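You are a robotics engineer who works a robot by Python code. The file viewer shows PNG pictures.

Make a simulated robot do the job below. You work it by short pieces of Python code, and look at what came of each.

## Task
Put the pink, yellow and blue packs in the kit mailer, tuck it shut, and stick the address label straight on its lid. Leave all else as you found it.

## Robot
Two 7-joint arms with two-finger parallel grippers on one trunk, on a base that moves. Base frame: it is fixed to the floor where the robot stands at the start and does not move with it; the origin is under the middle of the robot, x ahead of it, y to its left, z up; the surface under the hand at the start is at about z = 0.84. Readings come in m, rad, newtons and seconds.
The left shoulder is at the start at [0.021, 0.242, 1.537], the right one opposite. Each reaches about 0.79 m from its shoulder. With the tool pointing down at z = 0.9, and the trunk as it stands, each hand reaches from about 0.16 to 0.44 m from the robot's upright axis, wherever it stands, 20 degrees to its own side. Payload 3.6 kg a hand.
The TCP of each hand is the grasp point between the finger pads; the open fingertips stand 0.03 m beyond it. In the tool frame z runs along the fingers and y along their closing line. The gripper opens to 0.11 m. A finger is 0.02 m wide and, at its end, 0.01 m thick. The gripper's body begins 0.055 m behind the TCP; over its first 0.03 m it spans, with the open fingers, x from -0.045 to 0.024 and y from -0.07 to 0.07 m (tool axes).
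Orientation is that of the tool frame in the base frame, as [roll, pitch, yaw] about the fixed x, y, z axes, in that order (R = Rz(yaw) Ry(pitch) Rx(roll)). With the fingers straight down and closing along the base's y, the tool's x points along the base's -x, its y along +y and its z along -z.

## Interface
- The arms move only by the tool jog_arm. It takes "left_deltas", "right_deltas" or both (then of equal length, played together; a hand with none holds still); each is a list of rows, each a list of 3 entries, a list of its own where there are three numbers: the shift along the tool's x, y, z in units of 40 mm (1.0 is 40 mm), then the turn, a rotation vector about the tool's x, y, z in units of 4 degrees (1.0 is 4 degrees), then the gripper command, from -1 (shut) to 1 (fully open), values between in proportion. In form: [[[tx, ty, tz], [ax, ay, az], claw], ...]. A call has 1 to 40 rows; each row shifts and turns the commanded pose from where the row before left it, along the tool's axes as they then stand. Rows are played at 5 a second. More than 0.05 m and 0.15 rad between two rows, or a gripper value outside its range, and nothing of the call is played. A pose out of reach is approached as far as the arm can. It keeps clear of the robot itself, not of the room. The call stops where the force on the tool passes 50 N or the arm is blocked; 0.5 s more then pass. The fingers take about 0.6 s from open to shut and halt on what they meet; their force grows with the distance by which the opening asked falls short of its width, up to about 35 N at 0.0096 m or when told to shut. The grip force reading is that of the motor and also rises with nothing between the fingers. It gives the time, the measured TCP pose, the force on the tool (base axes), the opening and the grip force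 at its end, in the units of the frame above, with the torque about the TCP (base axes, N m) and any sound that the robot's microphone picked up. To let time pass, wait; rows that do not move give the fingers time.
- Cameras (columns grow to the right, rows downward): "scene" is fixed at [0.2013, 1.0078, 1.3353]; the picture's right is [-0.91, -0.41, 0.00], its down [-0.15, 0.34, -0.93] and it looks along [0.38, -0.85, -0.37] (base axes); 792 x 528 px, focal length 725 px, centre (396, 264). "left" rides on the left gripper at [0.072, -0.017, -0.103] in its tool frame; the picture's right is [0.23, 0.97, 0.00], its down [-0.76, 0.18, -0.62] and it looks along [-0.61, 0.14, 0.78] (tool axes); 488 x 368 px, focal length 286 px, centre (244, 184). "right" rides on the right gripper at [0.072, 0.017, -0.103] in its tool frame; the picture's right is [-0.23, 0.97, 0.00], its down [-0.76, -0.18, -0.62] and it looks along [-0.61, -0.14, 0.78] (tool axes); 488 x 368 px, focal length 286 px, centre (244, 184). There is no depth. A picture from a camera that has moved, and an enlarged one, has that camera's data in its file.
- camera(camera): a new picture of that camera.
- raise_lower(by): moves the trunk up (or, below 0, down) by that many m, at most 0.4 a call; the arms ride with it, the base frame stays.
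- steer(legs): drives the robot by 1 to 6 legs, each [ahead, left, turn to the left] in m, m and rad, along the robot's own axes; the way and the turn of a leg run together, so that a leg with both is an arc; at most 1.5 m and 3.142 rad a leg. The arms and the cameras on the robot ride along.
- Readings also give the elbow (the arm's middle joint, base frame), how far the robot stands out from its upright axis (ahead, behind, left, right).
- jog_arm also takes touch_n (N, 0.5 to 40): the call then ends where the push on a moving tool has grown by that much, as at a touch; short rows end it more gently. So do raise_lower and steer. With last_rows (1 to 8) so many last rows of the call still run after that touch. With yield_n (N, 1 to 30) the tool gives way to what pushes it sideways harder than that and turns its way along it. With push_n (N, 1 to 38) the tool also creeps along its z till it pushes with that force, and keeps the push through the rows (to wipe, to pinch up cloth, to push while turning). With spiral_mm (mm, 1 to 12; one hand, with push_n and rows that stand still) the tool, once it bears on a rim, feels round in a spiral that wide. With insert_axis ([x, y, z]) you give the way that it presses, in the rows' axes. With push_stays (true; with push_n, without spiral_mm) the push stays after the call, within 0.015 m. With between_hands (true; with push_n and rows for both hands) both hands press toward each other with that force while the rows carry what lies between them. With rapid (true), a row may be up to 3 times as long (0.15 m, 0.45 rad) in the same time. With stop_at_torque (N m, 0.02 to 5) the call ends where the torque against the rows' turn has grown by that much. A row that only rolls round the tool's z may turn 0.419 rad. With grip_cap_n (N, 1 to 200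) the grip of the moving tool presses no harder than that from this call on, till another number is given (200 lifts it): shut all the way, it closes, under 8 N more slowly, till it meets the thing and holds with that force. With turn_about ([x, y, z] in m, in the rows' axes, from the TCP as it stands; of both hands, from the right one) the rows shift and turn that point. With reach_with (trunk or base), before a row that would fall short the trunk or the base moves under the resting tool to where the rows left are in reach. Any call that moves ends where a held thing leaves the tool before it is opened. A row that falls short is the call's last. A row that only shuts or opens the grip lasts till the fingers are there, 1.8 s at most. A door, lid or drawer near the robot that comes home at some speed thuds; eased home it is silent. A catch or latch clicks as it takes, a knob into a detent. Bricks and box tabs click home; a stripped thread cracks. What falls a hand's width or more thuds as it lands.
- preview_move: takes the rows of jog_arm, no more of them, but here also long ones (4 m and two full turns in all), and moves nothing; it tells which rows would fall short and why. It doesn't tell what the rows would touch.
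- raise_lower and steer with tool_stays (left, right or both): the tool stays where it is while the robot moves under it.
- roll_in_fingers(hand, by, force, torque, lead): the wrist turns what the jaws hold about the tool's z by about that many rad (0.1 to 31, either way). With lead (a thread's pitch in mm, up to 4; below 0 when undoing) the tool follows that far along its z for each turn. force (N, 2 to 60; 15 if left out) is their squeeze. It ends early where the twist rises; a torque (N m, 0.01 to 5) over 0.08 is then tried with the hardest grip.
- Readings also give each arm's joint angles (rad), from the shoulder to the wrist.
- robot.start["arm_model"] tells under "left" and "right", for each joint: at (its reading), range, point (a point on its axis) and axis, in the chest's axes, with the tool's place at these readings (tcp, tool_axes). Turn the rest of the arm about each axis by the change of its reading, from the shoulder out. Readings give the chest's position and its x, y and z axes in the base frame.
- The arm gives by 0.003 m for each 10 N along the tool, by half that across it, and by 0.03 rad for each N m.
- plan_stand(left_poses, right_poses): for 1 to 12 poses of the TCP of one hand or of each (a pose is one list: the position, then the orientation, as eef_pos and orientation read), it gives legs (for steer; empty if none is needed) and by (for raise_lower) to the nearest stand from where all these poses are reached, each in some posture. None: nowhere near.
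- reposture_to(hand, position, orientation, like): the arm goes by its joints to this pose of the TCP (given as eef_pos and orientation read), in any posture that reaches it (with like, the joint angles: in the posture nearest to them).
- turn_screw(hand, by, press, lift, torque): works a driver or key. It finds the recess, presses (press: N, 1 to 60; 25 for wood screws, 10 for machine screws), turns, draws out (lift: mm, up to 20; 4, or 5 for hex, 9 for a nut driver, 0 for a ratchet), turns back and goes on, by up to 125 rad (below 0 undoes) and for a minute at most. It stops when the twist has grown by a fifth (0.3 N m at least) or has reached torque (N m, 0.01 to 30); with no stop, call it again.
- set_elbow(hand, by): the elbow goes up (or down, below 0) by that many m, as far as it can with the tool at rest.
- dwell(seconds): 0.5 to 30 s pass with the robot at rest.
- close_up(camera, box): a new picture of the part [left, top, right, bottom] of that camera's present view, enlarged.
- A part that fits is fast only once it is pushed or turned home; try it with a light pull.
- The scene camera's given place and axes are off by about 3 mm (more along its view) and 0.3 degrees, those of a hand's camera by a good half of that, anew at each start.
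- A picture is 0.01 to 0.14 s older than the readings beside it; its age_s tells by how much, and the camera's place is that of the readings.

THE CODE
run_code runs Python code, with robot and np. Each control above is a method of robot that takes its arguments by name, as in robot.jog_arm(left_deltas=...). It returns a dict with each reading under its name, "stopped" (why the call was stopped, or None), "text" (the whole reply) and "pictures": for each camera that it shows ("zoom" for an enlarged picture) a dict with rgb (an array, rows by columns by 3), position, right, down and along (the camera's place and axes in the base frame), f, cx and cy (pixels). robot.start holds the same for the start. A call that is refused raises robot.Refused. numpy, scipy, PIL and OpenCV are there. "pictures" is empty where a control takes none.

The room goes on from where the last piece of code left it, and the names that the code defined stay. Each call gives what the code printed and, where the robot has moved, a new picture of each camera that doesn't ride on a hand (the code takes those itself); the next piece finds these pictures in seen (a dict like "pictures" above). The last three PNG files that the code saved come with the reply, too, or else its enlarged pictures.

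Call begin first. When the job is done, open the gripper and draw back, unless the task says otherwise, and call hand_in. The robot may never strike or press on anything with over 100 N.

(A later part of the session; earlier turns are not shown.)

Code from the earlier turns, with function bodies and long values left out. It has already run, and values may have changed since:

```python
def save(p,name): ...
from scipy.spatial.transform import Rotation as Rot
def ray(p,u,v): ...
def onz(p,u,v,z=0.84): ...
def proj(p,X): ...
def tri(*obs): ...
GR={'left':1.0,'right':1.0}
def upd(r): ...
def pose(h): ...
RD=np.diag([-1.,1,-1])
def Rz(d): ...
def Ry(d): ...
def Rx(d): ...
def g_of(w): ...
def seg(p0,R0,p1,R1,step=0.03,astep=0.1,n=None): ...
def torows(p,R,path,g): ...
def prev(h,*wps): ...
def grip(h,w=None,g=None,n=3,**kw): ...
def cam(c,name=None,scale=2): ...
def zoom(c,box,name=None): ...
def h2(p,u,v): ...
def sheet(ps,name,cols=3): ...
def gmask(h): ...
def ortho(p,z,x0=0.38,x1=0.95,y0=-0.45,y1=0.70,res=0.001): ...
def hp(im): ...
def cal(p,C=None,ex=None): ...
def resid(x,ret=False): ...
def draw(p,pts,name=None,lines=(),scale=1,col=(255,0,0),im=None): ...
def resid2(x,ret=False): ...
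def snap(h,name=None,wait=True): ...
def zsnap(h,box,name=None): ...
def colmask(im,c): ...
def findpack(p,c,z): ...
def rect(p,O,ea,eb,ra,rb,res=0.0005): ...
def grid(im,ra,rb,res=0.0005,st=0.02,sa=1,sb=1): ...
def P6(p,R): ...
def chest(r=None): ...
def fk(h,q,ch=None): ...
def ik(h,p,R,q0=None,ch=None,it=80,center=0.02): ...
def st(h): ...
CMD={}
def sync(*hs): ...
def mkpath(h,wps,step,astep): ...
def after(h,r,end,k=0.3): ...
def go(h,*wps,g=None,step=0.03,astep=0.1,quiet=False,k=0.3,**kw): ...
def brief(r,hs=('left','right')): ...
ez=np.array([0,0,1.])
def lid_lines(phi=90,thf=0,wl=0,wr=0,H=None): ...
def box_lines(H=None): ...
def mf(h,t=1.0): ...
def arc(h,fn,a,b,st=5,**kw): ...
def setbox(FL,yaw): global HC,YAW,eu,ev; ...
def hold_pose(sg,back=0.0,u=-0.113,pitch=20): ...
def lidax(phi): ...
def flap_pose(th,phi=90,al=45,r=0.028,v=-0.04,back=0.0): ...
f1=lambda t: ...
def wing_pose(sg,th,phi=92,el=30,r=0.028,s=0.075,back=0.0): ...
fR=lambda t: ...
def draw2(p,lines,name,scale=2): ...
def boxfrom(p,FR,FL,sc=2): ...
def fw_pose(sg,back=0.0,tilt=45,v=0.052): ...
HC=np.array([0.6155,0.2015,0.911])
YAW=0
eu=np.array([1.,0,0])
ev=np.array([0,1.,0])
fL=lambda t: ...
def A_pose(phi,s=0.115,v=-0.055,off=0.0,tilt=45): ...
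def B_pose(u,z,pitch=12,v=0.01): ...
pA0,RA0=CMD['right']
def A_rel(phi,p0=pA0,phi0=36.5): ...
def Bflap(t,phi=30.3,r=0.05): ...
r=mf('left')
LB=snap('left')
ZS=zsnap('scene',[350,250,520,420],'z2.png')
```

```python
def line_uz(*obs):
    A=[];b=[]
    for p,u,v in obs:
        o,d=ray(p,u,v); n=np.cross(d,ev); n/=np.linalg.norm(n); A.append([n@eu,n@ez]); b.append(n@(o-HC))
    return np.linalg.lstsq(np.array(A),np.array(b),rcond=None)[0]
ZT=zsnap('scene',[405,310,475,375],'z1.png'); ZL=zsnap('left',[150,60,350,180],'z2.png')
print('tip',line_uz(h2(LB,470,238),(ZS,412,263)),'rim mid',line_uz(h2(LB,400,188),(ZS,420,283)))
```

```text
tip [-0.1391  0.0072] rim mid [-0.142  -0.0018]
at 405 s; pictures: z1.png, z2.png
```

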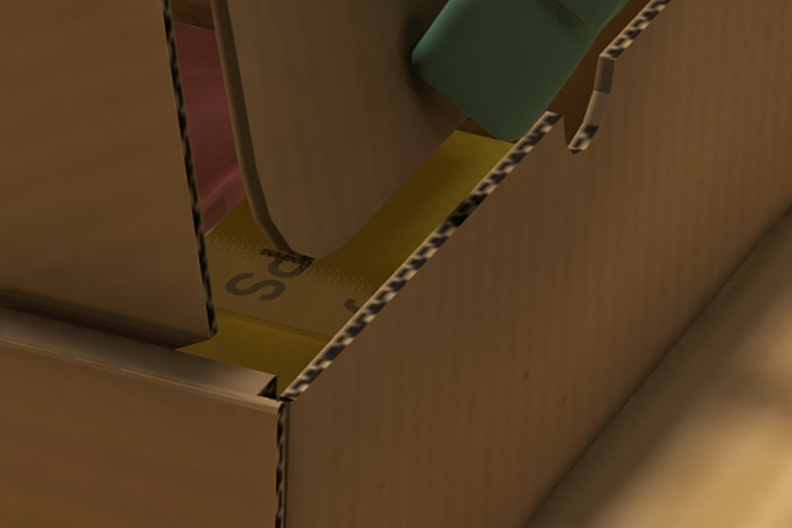

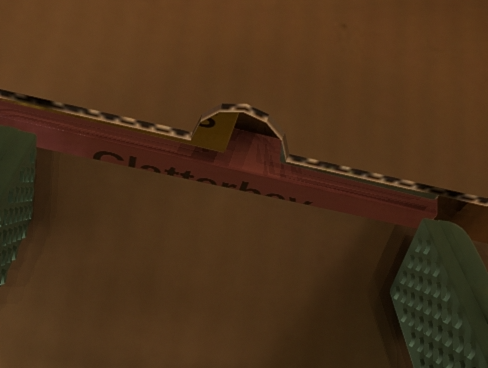

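```python
def go2(lw,rw,step=0.003,**kw):
    pl,Rl,PL=mkpath('left',lw,step,0.1); pr,Rr,PR=mkpath('right',rw,step,0.1)
    n=max(len(PL),len(PR))
    def res(p,R,P):
        P=[(p,R)]+P; out=[]
        for t in np.linspace(0,len(P)-1,n+1)[1:]:
            i=min(int(t),len(P)-2); f=t-i
            out.append((P[i][0]*(1-f)+P[i+1][0]*f,Rot.from_rotvec(f*Rot.from_matrix(P[i+1][1]@P[i][1].T).as_rotvec()).as_matrix()@P[i][1]))
        return out
    PL=res(pl,Rl,PL);PR=res(pr,Rr,PR)
    r=upd(robot.jog_arm(left_deltas=torows(pl,Rl,PL,GR['left']),right_deltas=torows(pr,Rr,PR,GR['right']),**kw))
    after('left',r,PL[-1],0);after('right',r,PR[-1],0); brief(r); return r
HC=HC+0.0045*eu
pA1=CMD['right'][0].copy(); pB1,RB1=CMD['left']
A2=lambda phi:A_rel(phi,pA1,30.0)
go('left',(pB1+0.0025*eu,RB1),k=0)
go2([(pB1+0.0025*eu-0.008*ez,RB1)],[A2(28),A2(26)],step=0.0015)
r=mf('right'); print(r['left_mean force'])
ZT=zsnap('scene',[400,300,480,375],'z1.png'); LB=snap('left','l.png')
```

```text
t=405.5 stopped=None
  left p=[0.4591, 0.201, 0.9557] o=[179.9  30.3 177.6] F=[-2.4, 0.7, 0.4] T=[-0.01, 0.05, -0.08] w=0.0801 gf=0.0
t=407.1 stopped=None
  left p=[0.4592, 0.2016, 0.9472] o=[180.   30.1 177.7] F=[-3.1, 0.1, -0.2] T=[0.02, 0.04, -0.03] w=0.0801 gf=0.0
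  right p=[0.5186, 0.1331, 0.9904] o=[-179.6   44.9  -90.3] F=[1.5, 1.4, 0.9] T=[0.06, -0.01, 0.0] w=0.0001 gf=27.0
  meanF [0.73, 0.79, 0.68] T [0.04, -0.03, -0.03] w 0.0001 27.5
[-1.42, 0.09, 0.23]
at 409 s; pictures: scene, z1.png, l.png
```

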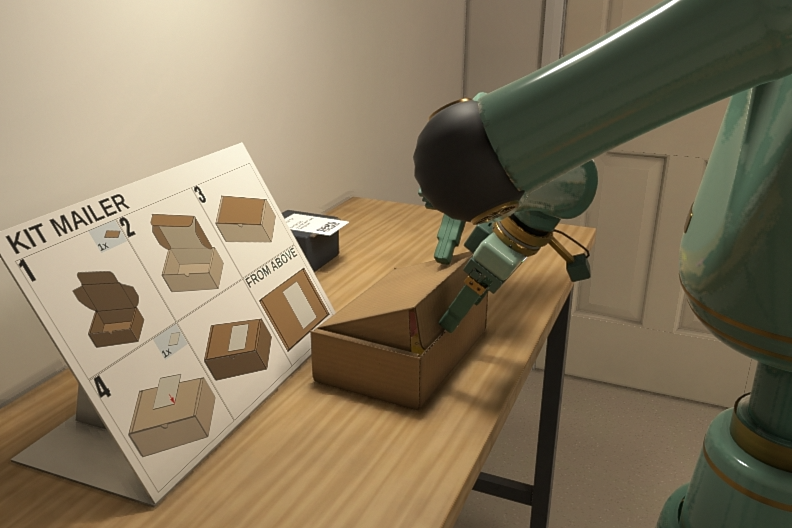

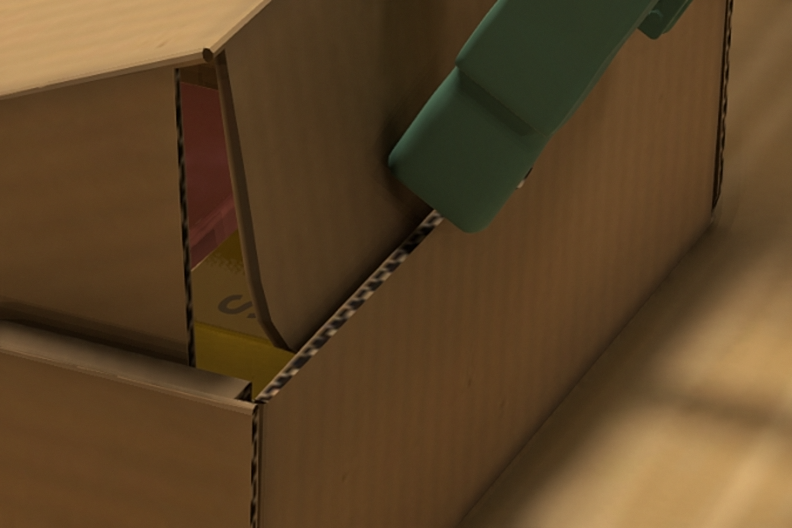

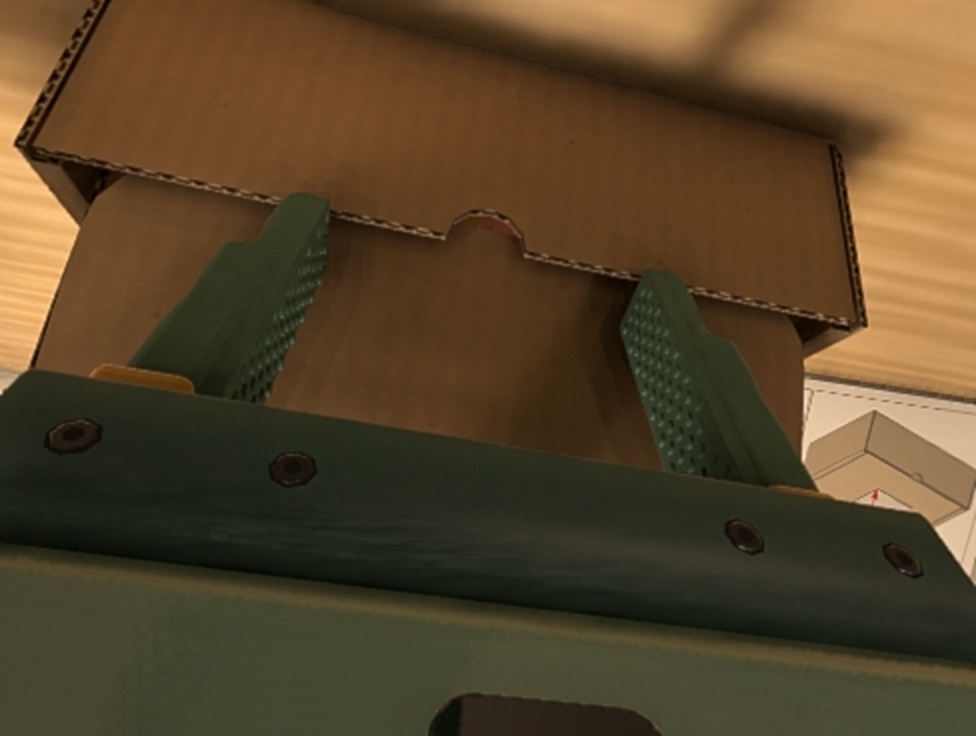

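```python
pB2=CMD['left'][0].copy()
go2([(pB2-0.001*eu,RB1)],[A2(24)],step=0.0015)
go2([(pB2-0.008*eu,RB1)],[A2(22),A2(20)],step=0.0015)
go('left',(pB2-0.05*eu+0.02*ez,RB1),step=0.008)
r=mf('right'); print(r['right_eef_pos'])
ZT=zsnap('scene',[300,240,520,420],'z1.png'); LB=snap('left','l.png')
```

```text
t=409.7 stopped=None
  left p=[0.4579, 0.2014, 0.946] o=[180.   30.1 177.7] F=[0.0, -0.1, -0.4] T=[0.01, 0.04, 0.0] w=0.0801 gf=0.0
  right p=[0.5165, 0.1328, 0.9859] o=[-179.7   44.9  -90.3] F=[-0.2, 0.4, 1.5] T=[0.04, 0.03, 0.03] w=0.0001 gf=27.8
t=411.2 stopped=None
  left p=[0.4521, 0.2013, 0.9467] o=[-179.9   30.1  177.8] F=[0.3, 0.0, -0.7] T=[-0.05, 0.02, -0.01] w=0.0801 gf=0.0
  right p=[0.5145, 0.1333, 0.98] o=[-179.7   44.9  -90.3] F=[1.2, 1.8, 2.6] T=[0.05, -0.01, 0.01] w=0.0001 gf=27.7
t=412.8 stopped=None
  left p=[0.409, 0.202, 0.9673] o=[-179.9   30.2  177.8] F=[0.0, 0.0, 0.0] T=[-0.01, 0.0, 0.0] w=0.0801 gf=0.1
  meanF [0.29, 0.7, 0.88] T [0.02, 0.0, 0.0] w 0.0001 27.2
[0.5142, 0.1332, 0.9795]
at 414 s; pictures: scene, z1.png, l.png
```

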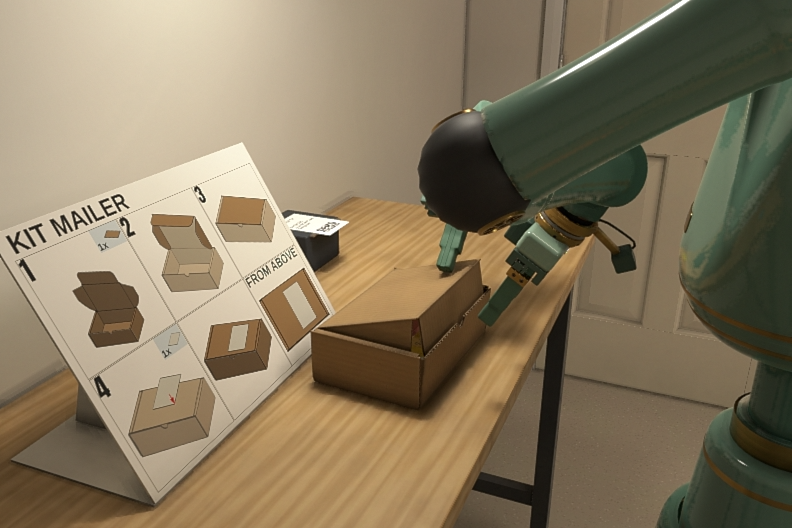

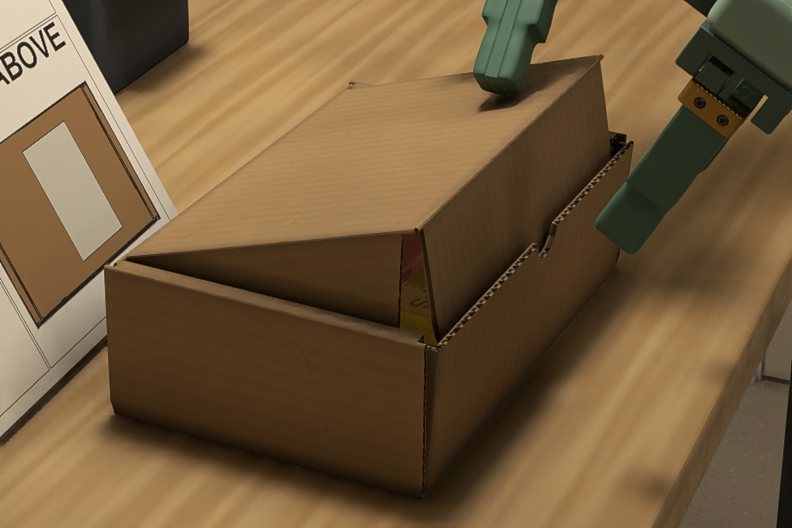

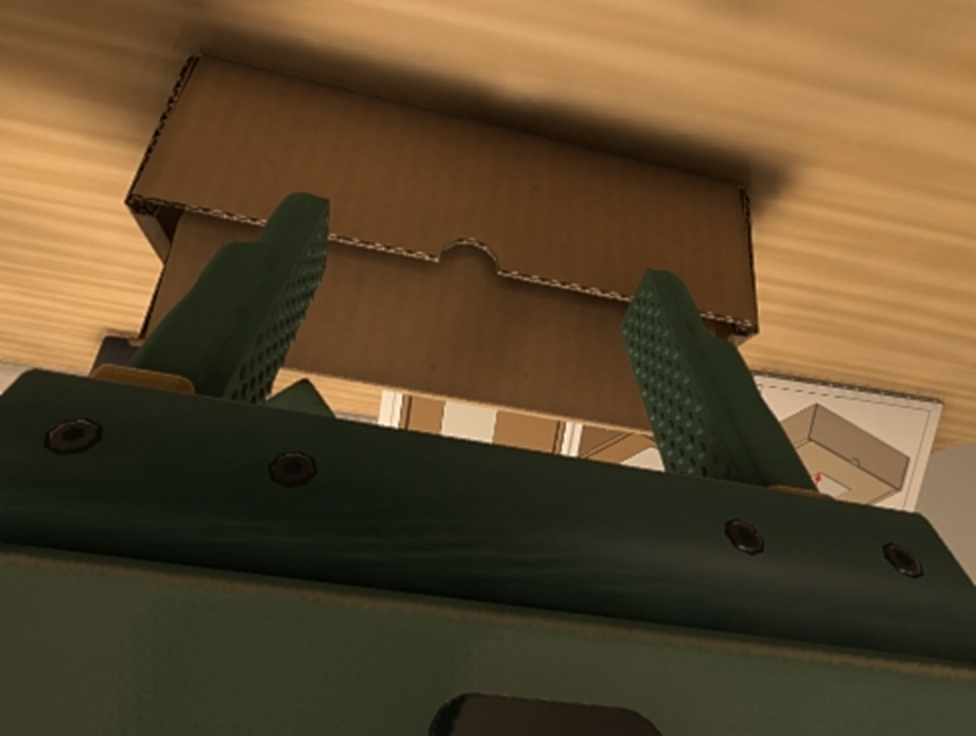

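```python
for a,b in((20,12),(12,5)):
    r=arc('right',A2,a,b,st=1.5,touch_n=7); mf('right')
    if r['stopped']: break
ZT=zsnap('scene',[300,240,520,420],'z1.png'); LB=snap('left','l.png')
```

```text
t=415.9 stopped=None
  right p=[0.5096, 0.1328, 0.9636] o=[-179.6   44.9  -90.3] F=[1.5, -1.0, 1.3] T=[0.02, 0.01, -0.01] w=0.0001 gf=26.8
  meanF [0.74, -0.97, 1.24] T [-0.01, -0.01, -0.01] w 0.0001 27.2
t=418.3 stopped=None
  right p=[0.508, 0.1346, 0.948] o=[-179.9   44.9  -90.4] F=[-0.4, 0.3, 1.5] T=[-0.01, 0.01, -0.01] w=0.0001 gf=27.4
  meanF [-0.31, 0.27, 0.64] T [-0.03, -0.02, 0.01] w 0.0001 27.7
at 420 s; pictures: scene, z1.png, l.png
```

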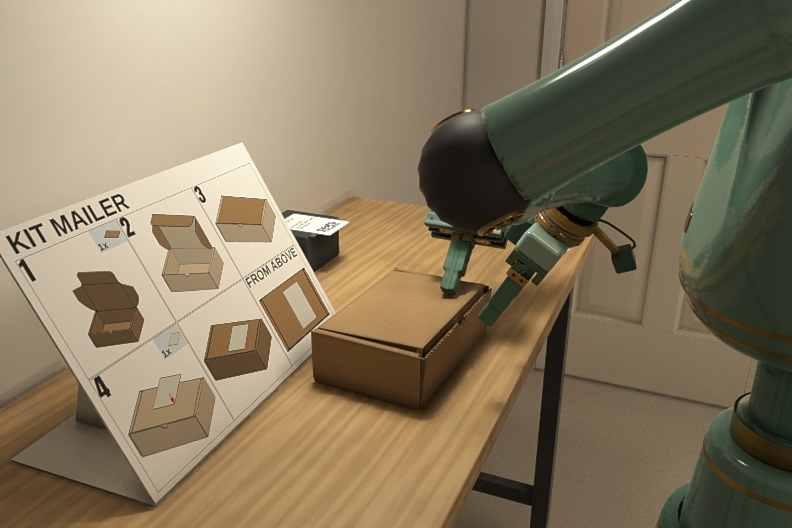

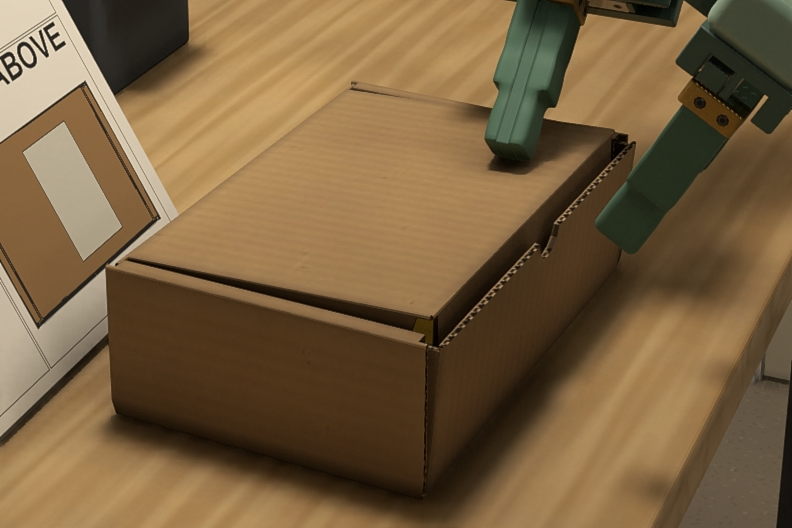

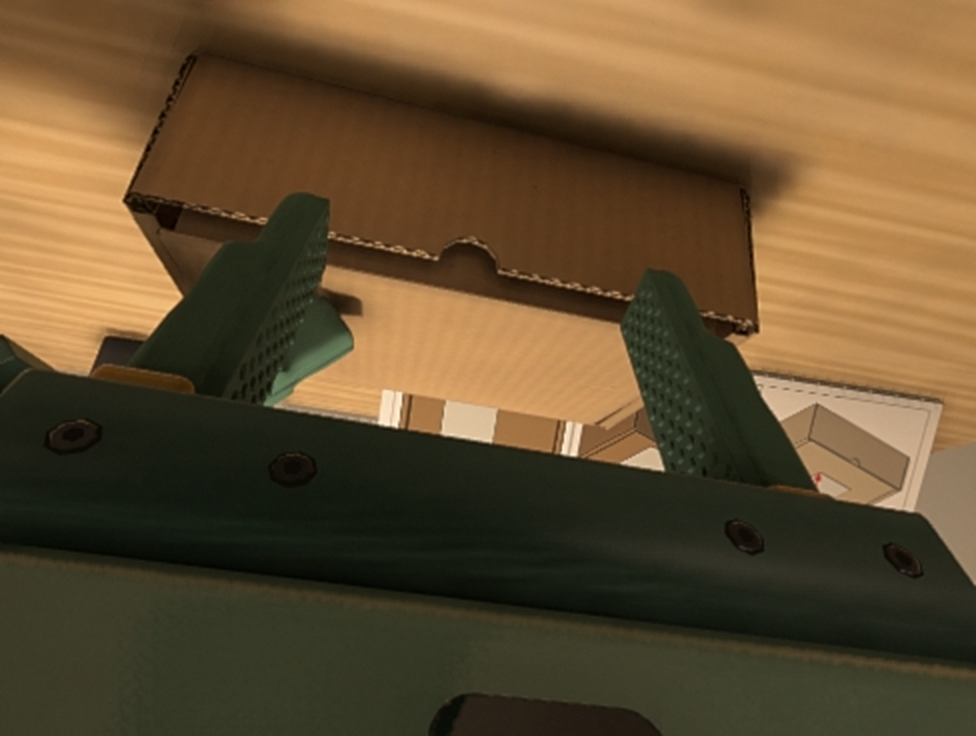

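```python
p,R=CMD['right']
r=go('right',(p-0.016*ez,R),step=0.001,touch_n=6,k=0); mf('right')
ZT=zsnap('scene',[300,240,520,420],'z1.png'); LB=snap('left','l.png')
```

```text
t=423.0 stopped=stopped in row 13 (right hand): the force on the tool changed by as much as was asked; the commanded pose now lies on the row's line, as far along as the tool got
  right p=[0.5071, 0.1337, 0.9377] o=[-179.9   44.9  -90.4] F=[-0.9, 0.1, 2.8] T=[0.02, -0.01, 0.03] w=0.0001 gf=27.3
  | stopped in row 13 (right hand): the force on the tool changed by as much as was asked; the commanded pose now lies on the row's line, as far along as the tool got
  meanF [-0.74, 0.26, 1.81] T [0.04, 0.05, 0.04] w 0.0001 27.3
at 425 s; pictures: scene, z1.png, l.png
```

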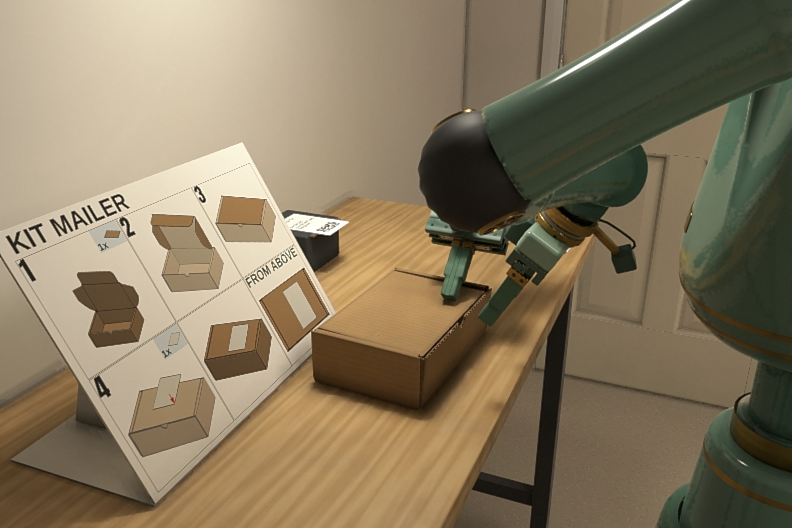

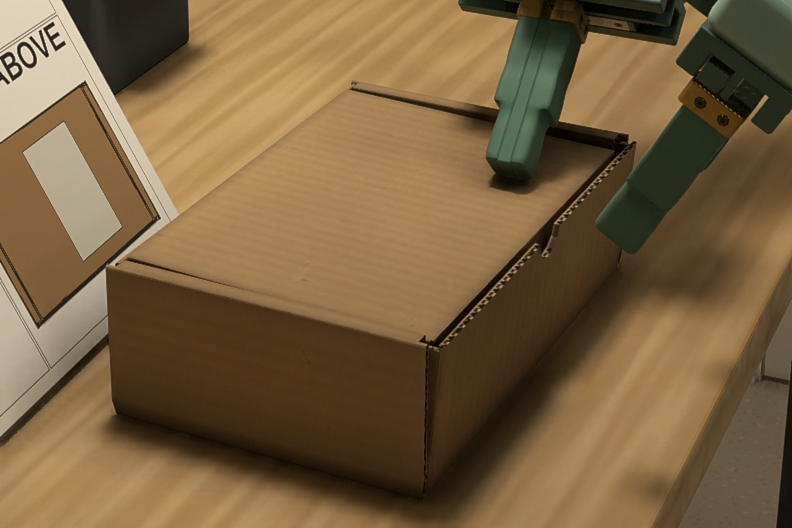

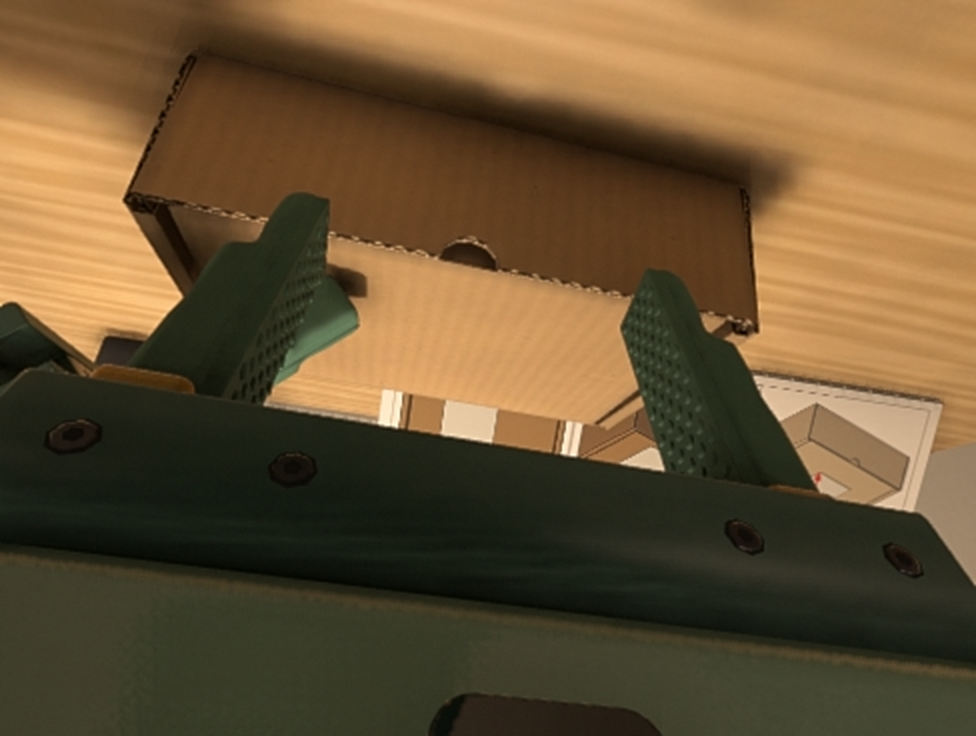

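```python
r=upd(robot.dwell(seconds=3))
p,R=CMD['right']
r=go('right',(p+0.012*ez,R),step=0.001,k=0); mf('right')
ZT=zsnap('scene',[300,240,520,420],'z1.png'); LB=snap('left','l.png')
```

```text
t=430.2 stopped=None
  right p=[0.5075, 0.1329, 0.9509] o=[-179.7   44.8  -90.2] F=[0.4, -0.7, -0.4] T=[-0.01, -0.01, -0.02] w=0.0001 gf=27.6
  meanF [-0.17, 0.06, -0.35] T [0.01, 0.03, 0.03] w 0.0001 27.1
at 432 s; pictures: scene, z1.png, l.png
```

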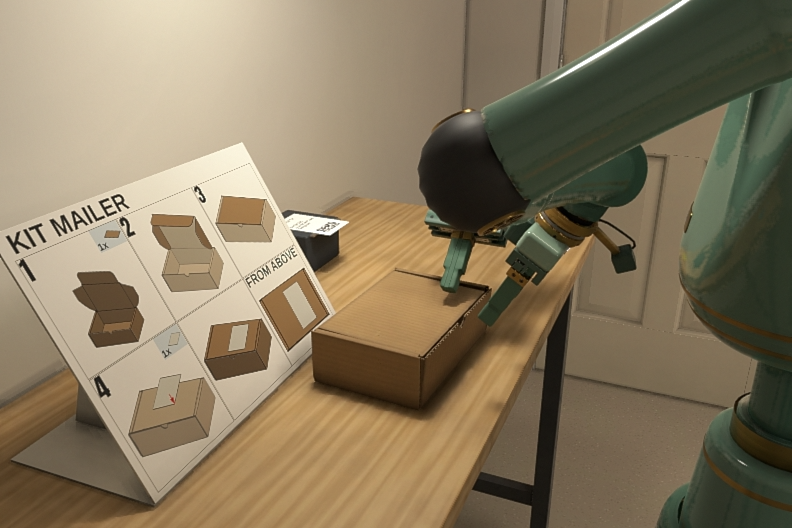

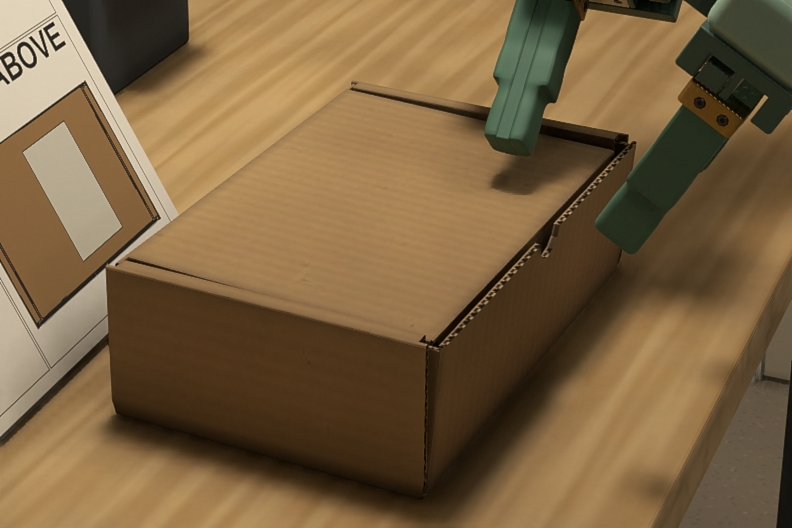

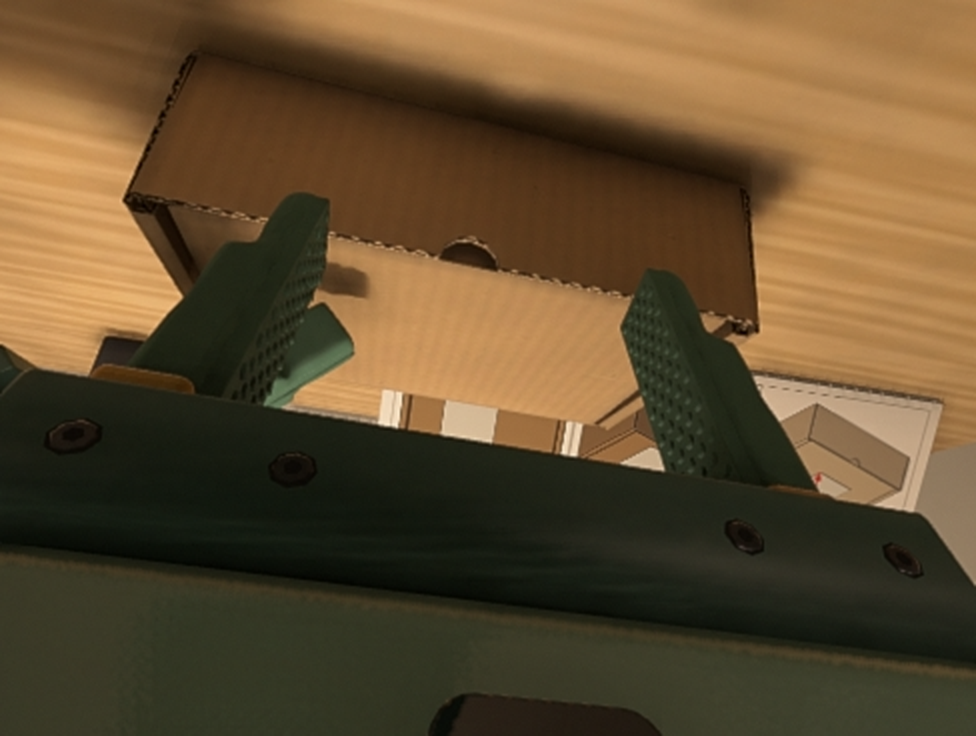

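```python
go('right',([0.51,0.08,1.02],CMD['right'][1]),([0.55,-0.08,1.08],RD),quiet=True)
go('left',([0.42,0.21,1.02],Ry(-15)@RD),([0.51,0.215,1.06],Ry(10)@RD),g=1)
LB=snap('left','l.png'); ZL=zsnap('left',[70,40,370,200],'z1.png')
```

```text
t=438.4 stopped=None
  left p=[0.5135, 0.213, 1.0621] o=[-179.9  -10.1 -180. ] F=[-0.4, -0.1, -0.4] T=[-0.04, 0.01, 0.01] w=0.1101 gf=0.1
at 439 s; pictures: scene, l.png, z1.png
```

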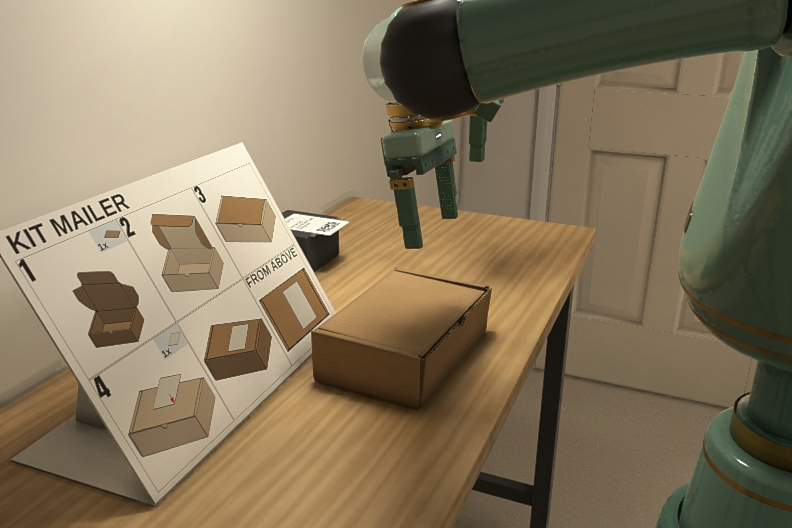

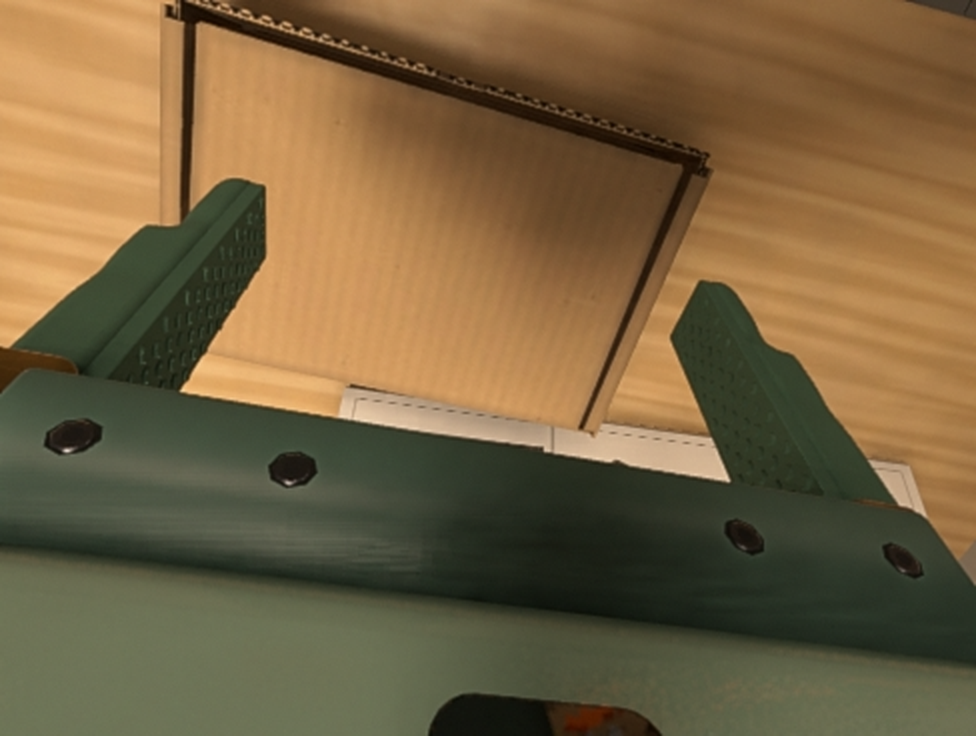

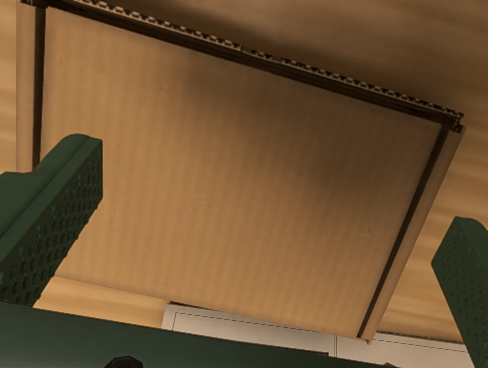

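```python
boxfrom(LB,(163,5),(711,171)); print(onz(LB,598/2,434/2,0.911),HC+0.0015*eu+0.1165*ev, onz(LB,180/2,0,0.911),onz(LB,707/2,155/2,0.911))
def C_pose(u,z,v=0.0):
    R=Rz(YAW)@RD; K=HC+u*eu+z*ez+v*ev   # near face of the fingertips
    return K+0.01*eu+0.03*ez,R
go('left',B_pose(-0.185,0.05,25,v=0),B_pose(-0.17,-0.012,25,v=0),g=g_of(0.10),step=0.02)
prev('right',([0.62,0.05,1.03],RD),C_pose(0.012,0.06),C_pose(0.012,-0.025))
```

```text
width 0.2328 yaw -2.49 HC [0.6249 0.1952 0.911 ]
[0.6282 0.3136 0.911 ] [0.6315 0.3115 0.911 ] [0.4674 0.0917 0.911 ] [0.4747 0.3135 0.911 ]
t=441.5 stopped=None
  left p=[0.4332, 0.2035, 0.9205] o=[179.8  25.  177.6] F=[0.0, 0.2, 0.2] T=[0.0, -0.02, 0.04] w=0.1001 gf=0.0
right hand would fall short: row 4, 5, 6 (row 4: the arm is stretched; short by 0.033 m and 0.017 rad; the last pose is in reach with the trunk moved by -0.1 m; with reach_with the robot looks for a place from which the rows are in reach)
at 441 s; pictures: scene
```

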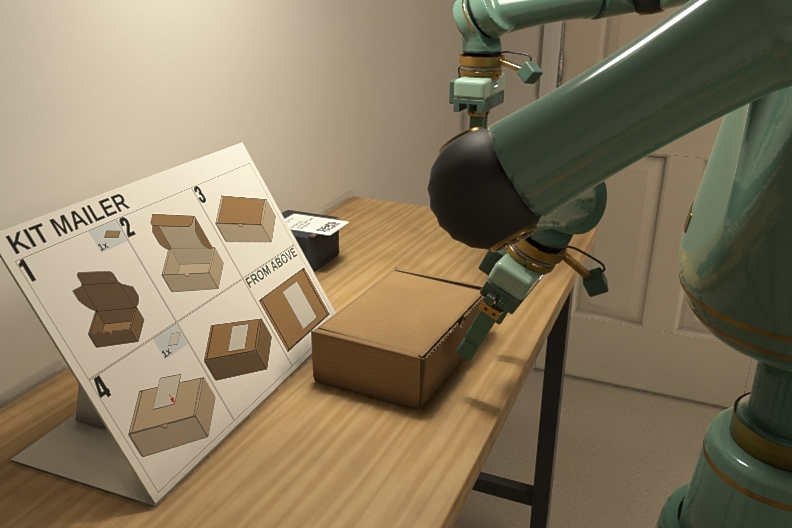

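```python
def C_pose(u,z,v=-0.005,tilt=38):
    R=Rz(YAW+90)@Ry(-tilt)@RD; tip=HC+(u+0.01)*eu+z*ez+v*ev
    return tip-0.03*R[:,2],R
r=prev('right',([0.60,0.03,1.03],C_pose(0,0)[1]),C_pose(0.016,0.05,-0.04),C_pose(0.016,-0.018))
if 'every row' not in r['text']:
    r=upd(robot.raise_lower(by=-0.08,tool_stays='both')); sync(); brief(r)
    r=prev('right',([0.60,0.03,1.03],C_pose(0,0)[1]),C_pose(0.016,0.05,-0.04),C_pose(0.016,-0.018))
if 'every row' in r['text']:
    go('right',([0.60,0.03,1.03],C_pose(0,0)[1]),C_pose(0.016,0.05,-0.04))
    go('right',C_pose(0.016,-0.018),step=0.01,touch_n=3)
    RB=snap('right');draw2(RB,box_lines(),'r.png');
```

```text
right hand would fall short: row 10 (row 10: the arm is stretched; short by 0.035 m and 0.0 rad; the last pose is in reach with the trunk moved by -0.15 m; with reach_with the robot looks for a place from which the rows are in reach)
t=443.4 stopped=None
  left p=[0.4321, 0.2034, 0.9218] o=[179.8  25.2 177.7] F=[-0.1, 0.6, -0.3] T=[0.01, -0.05, 0.0] w=0.1001 gf=0.1
  right p=[0.5528, -0.0795, 1.083] o=[179.9   0.1 179.8] F=[0.7, -0.1, 0.6] T=[0.03, 0.02, -0.03] w=0.0001 gf=27.3
every row is in reach
t=448.2 stopped=None
  right p=[0.6421, 0.1352, 0.9821] o=[-180.    37.8  -92.3] F=[0.6, -0.2, -0.1] T=[-0.04, 0.0, 0.0] w=0.0001 gf=28.0
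t=451.6 stopped=None
  right p=[0.6479, 0.1717, 0.9143] o=[-179.9   37.9  -92.2] F=[0.2, 0.1, -0.5] T=[0.03, -0.03, -0.01] w=0.0001 gf=27.6
at 452 s; pictures: scene, r.png
```

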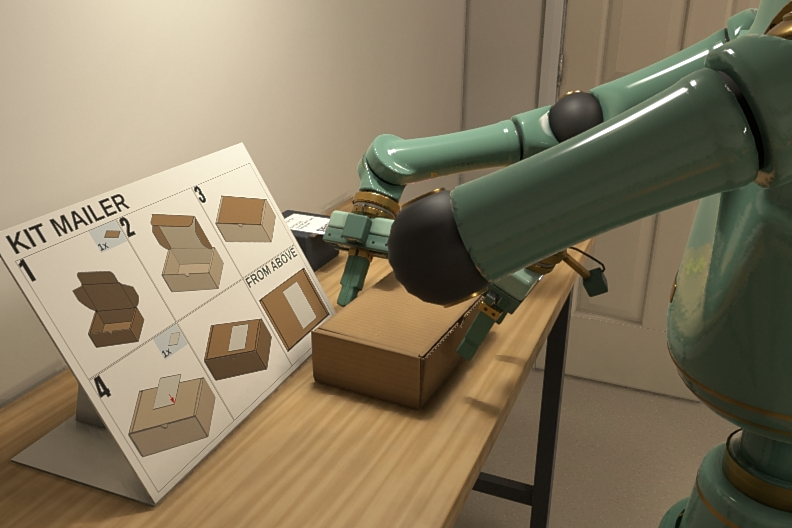

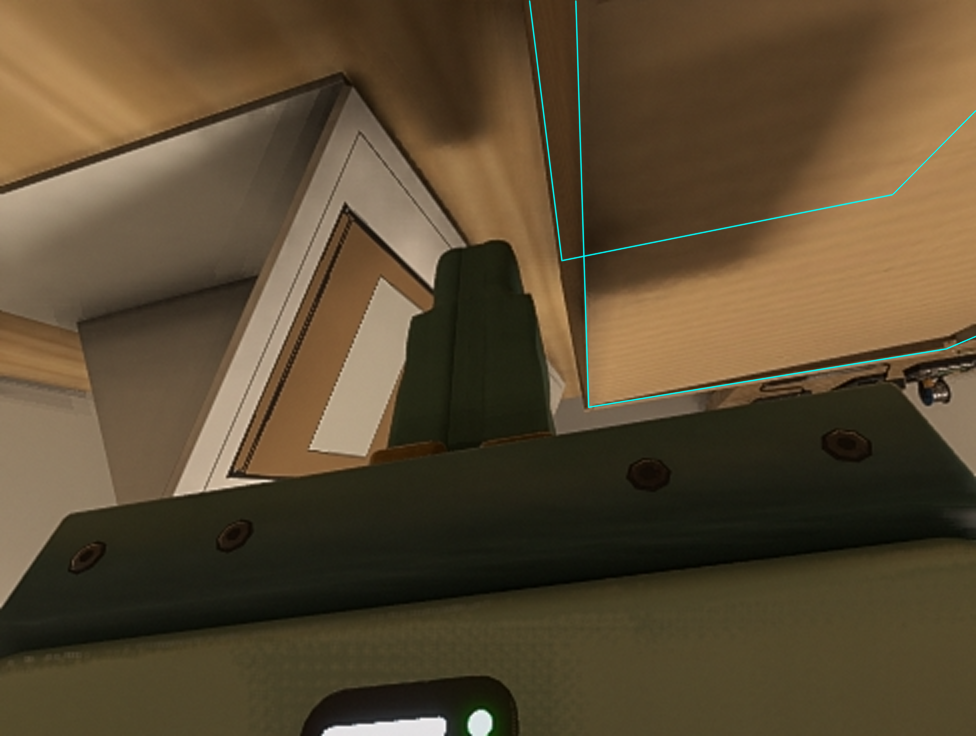

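```python
go('right',C_pose(-0.001,-0.018),step=0.002)
go('left',B_pose(-0.16,-0.012,25,v=0),step=0.003,quiet=True)
r=go('left',B_pose(-0.143,-0.012,25,v=0),step=0.001,touch_n=5); r=mf('left'); print(r['right_mean force'])
ZT=zsnap('scene',[385,300,500,420],'z1.png')
p,R=CMD['left']; go('left',(p-0.03*eu,R),step=0.004)
ZT=zsnap('scene',[385,300,500,420],'z2.png')
```

```text
t=454.2 stopped=None
  right p=[0.6328, 0.1705, 0.9154] o=[-179.8   37.9  -92.2] F=[0.0, -0.2, 0.2] T=[0.01, -0.01, 0.01] w=0.0001 gf=27.7
t=458.0 stopped=stopped in row 11 (left hand): the force on the tool changed by as much as was asked; the commanded pose now lies on the row's line, as far along as the tool got
  left p=[0.4503, 0.2022, 0.921] o=[179.8  24.9 177. ] F=[-2.0, 0.2, 0.3] T=[-0.01, 0.02, -0.11] w=0.1001 gf=0.0
  | stopped in row 11 (left hand): the force on the tool changed by as much as was asked; the commanded pose now lies on the row's line, as far along as the tool got
  meanF [-1.82, 0.31, -0.03] T [-0.01, 0.0, -0.11] w 0.1001 0.0
[2.56, 0.86, 0.8]
t=461.1 stopped=None
  left p=[0.4203, 0.2029, 0.9226] o=[180.   24.9 177.3] F=[0.8, 0.2, -0.1] T=[0.0, 0.02, 0.03] w=0.1001 gf=0.1
at 461 s; pictures: scene, z1.png, z2.png
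```

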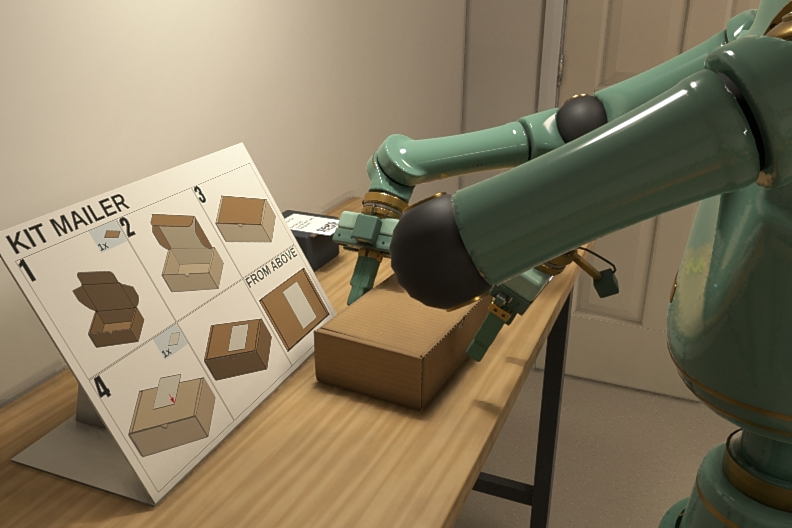

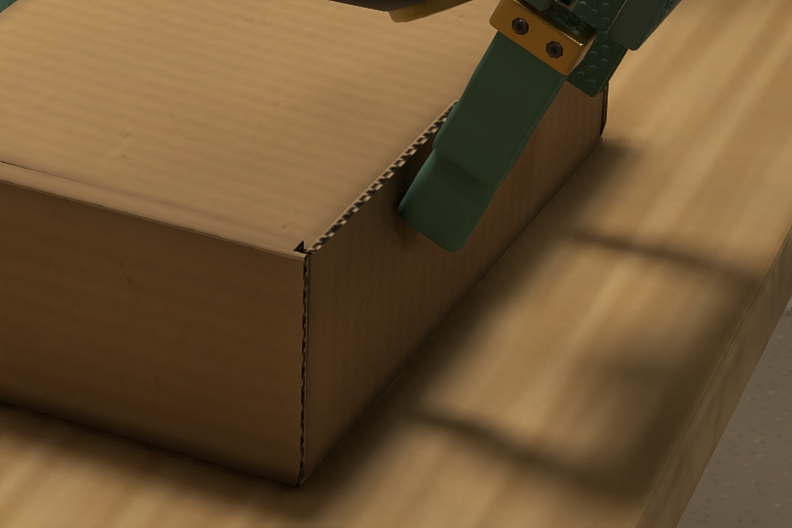

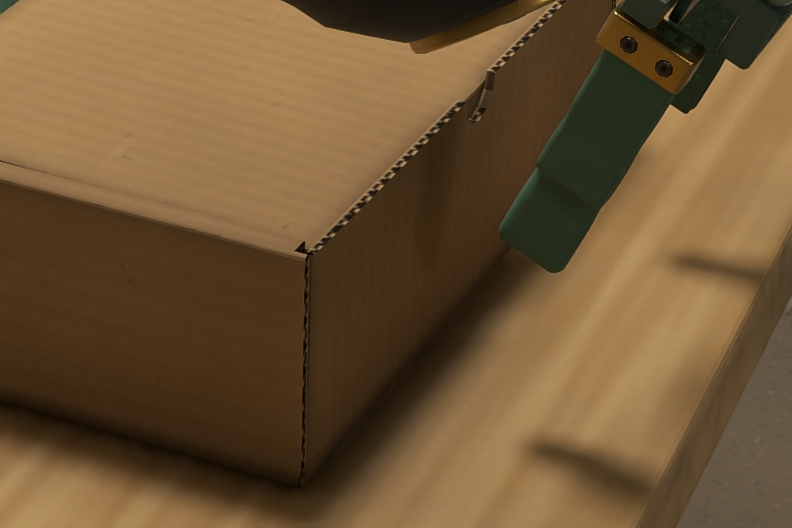

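```python
go('right',C_pose(0.012,-0.018),C_pose(0.012,0.06,-0.05),step=0.01,quiet=True)
go('left',([0.42,0.21,1.02],Ry(-20)@RD),([0.42,0.42,1.08],Ry(-10)@RD),quiet=True)
go('right',([0.60,0.03,1.04],CMD['right'][1]),([0.66,-0.055,1.02],Ry(-30)@RD),g=1)
RA=snap('right','r.png')
ZA=zsnap('right',[170,40,330,200],'z1.png')
ZS=zsnap('scene',[275,195,365,275],'z2.png')
```

```text
t=471.4 stopped=None
  right p=[0.6607, -0.0566, 1.0201] o=[-180.    30.4 -179.7] F=[1.0, 0.6, -0.1] T=[0.02, 0.01, 0.0] w=0.1095 gf=0.0
at 472 s; pictures: scene, r.png, z1.png, z2.png
```

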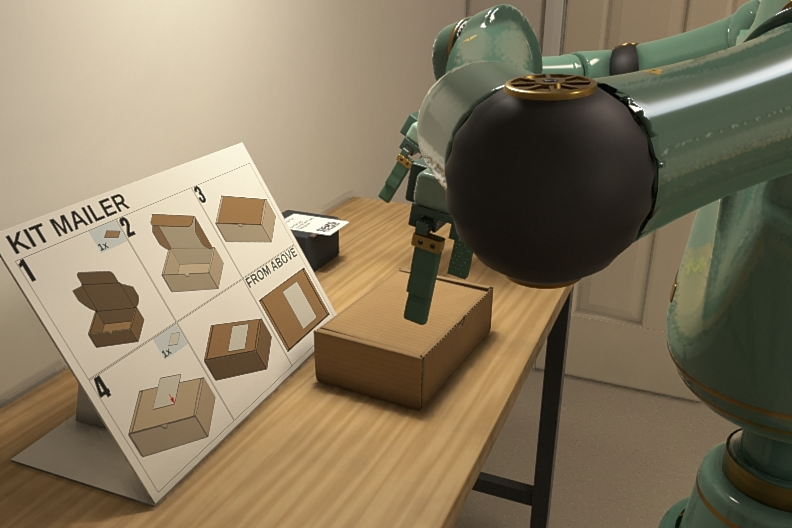

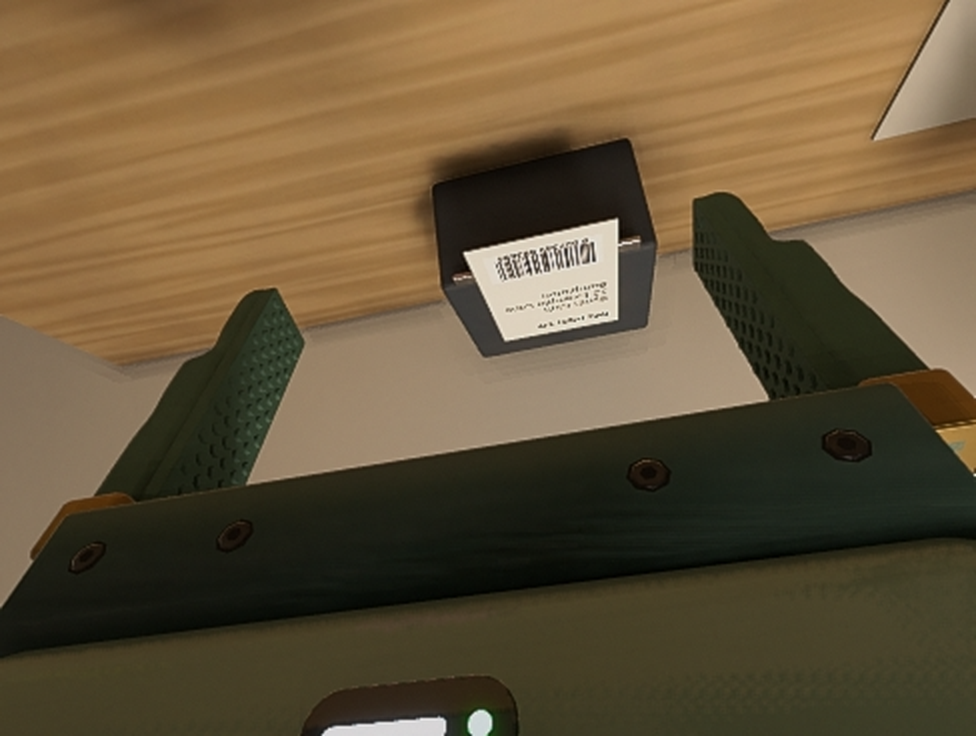

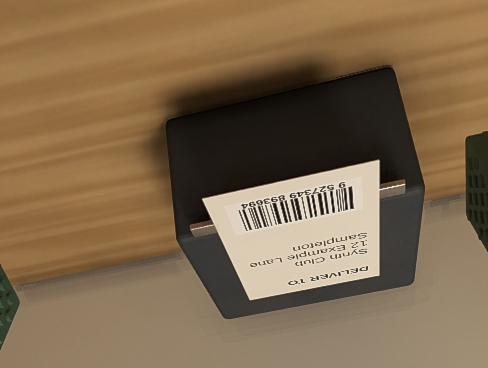

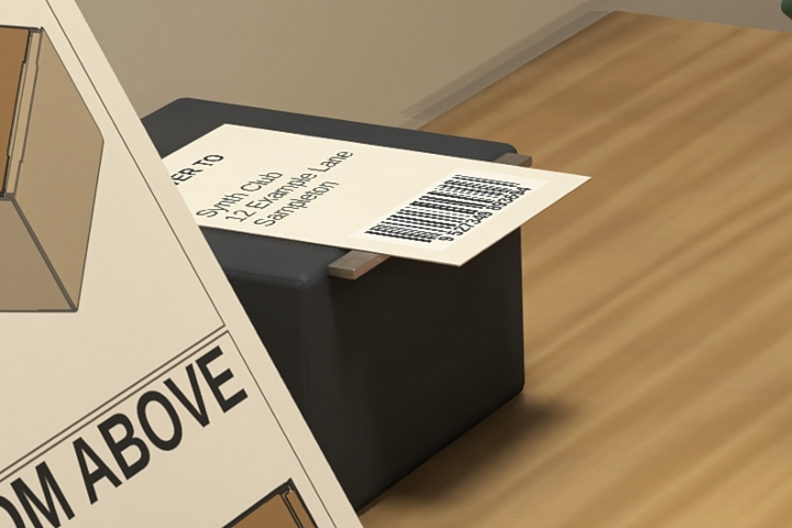

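```python
LFR,e1=tri((ZA,202,198),(ZS,591,177)); LFL,e2=tri((ZA,379,160),(ZS,459,266)); LBR,e3=tri((ZA,249,300),(ZS,224,124))
print(LFR,e1,LFL,e2,LBR,e3)
LBL=onz(ZA,379,276,LBR[2]); print(LBL)
print('bar L',tri((ZA,405,181),(ZS,355,267)),'bar R',tri((ZA,190,224),(ZS,532,157)))
print('disp bottom R',tri((ZA,167,121),(ZS,524,392)))
print(np.linalg.norm(LFR-LFL),np.linalg.norm(LFR-LBR),np.degrees(np.arctan2(*(LBR-LFR)[[1,0]])),np.degrees(np.arctan2(*(LFL-LFR)[[1,0]]))-90)
```

```text
[ 0.7834 -0.0776  0.9143] [array([0.5, 2.9]), array([2.3, 4. ])] [ 0.782  -0.0015  0.9141] [array([0.3, 2.5]), array([2. , 3.4])] [ 0.8986 -0.0758  0.9143] [array([0.2, 2.1]), array([1.5, 4.2])]
[0.895  0.0007 0.9143]
bar L (array([0.8052, 0.0107, 0.9135]), [array([0.5, 4.7]), array([3.8, 7.1])]) bar R (array([ 0.8071, -0.0886,  0.9124]), [array([0.8, 4.7]), array([3.7, 7.1])])
disp bottom R (array([ 0.8176, -0.0972,  0.8399]), [array([0.3, 1. ]), array([1.1, 1.4])])
0.07604427652783423 0.11514929499453787 0.8581732853912012 1.1029296594410738
at 472 s; pictures: none, as the robot has not moved
```

```python
LC0=(LFR+LFL)/2; LYAW=1.0
def Rlab(yaw,pitch):
    t=np.radians(pitch); z=np.array([np.cos(t),0,-np.sin(t)]); x=np.array([0,-1.,0]); return Rz(yaw)@np.stack([x,np.cross(z,x),z],1)
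def L_pose(ov,pitch=7,dz=0.0):
    R=Rlab(LYAW,pitch); tip=LC0+Rz(LYAW)@[ov,0,0]+dz*ez
    return tip-0.03*R[:,2],R
go('right',([0.60,-0.07,1.06],Ry(-30)@RD),quiet=True)
r=upd(robot.steer(legs=[[0.05,0,0.0]])); sync(); print(r['robot x, y, heading'],r['chest position'],r['right_joint angles'])
p,R=L_pose(-0.04); print(p)
prev('right',(p+[0,0,0.10],Ry(-60)@RD),(p+[0,0,0.10],R),(p,R),L_pose(0.018))
q=None
for pp in [(p+[0,0,0.10],Ry(-60)@RD),(p+[0,0,0.10],R),(p,R),L_pose(0.018)]:
    q,e,m,pts=ik('right',*pp,q); print(q.round(2),round(e,4),round(m,2),pts[3].round(2),pts[5].round(2))
```

```text
[0.1272, 0.1662, -0.008] [0.1561, 0.1687, 1.2727] [1.269, 0.881, -1.243, 1.948, 1.419, -1.684, 1.531]
[ 0.7129 -0.0408  0.9179]
every row is in reach
[ 0.9   0.73 -1.11  1.85  0.46 -1.28  1.54] 0.0 0.66 [ 0.36 -0.26  1.11] [ 0.55 -0.04  1.11]
[ 0.97  0.77 -1.44  1.79 -0.22 -1.19  0.52] 0.0 0.72 [ 0.36 -0.27  1.12] [ 0.52 -0.04  1.04]
[ 0.74  0.63 -1.33  1.48 -0.59 -1.03  0.66] 0.0 1.03 [ 0.34 -0.23  1.06] [ 0.52 -0.04  0.94]
[ 0.8   0.49 -1.25  1.21 -0.69 -0.83  0.64] 0.0 0.89 [ 0.37 -0.2   1.06] [ 0.58 -0.04  0.94]
at 475 s; pictures: scene
```

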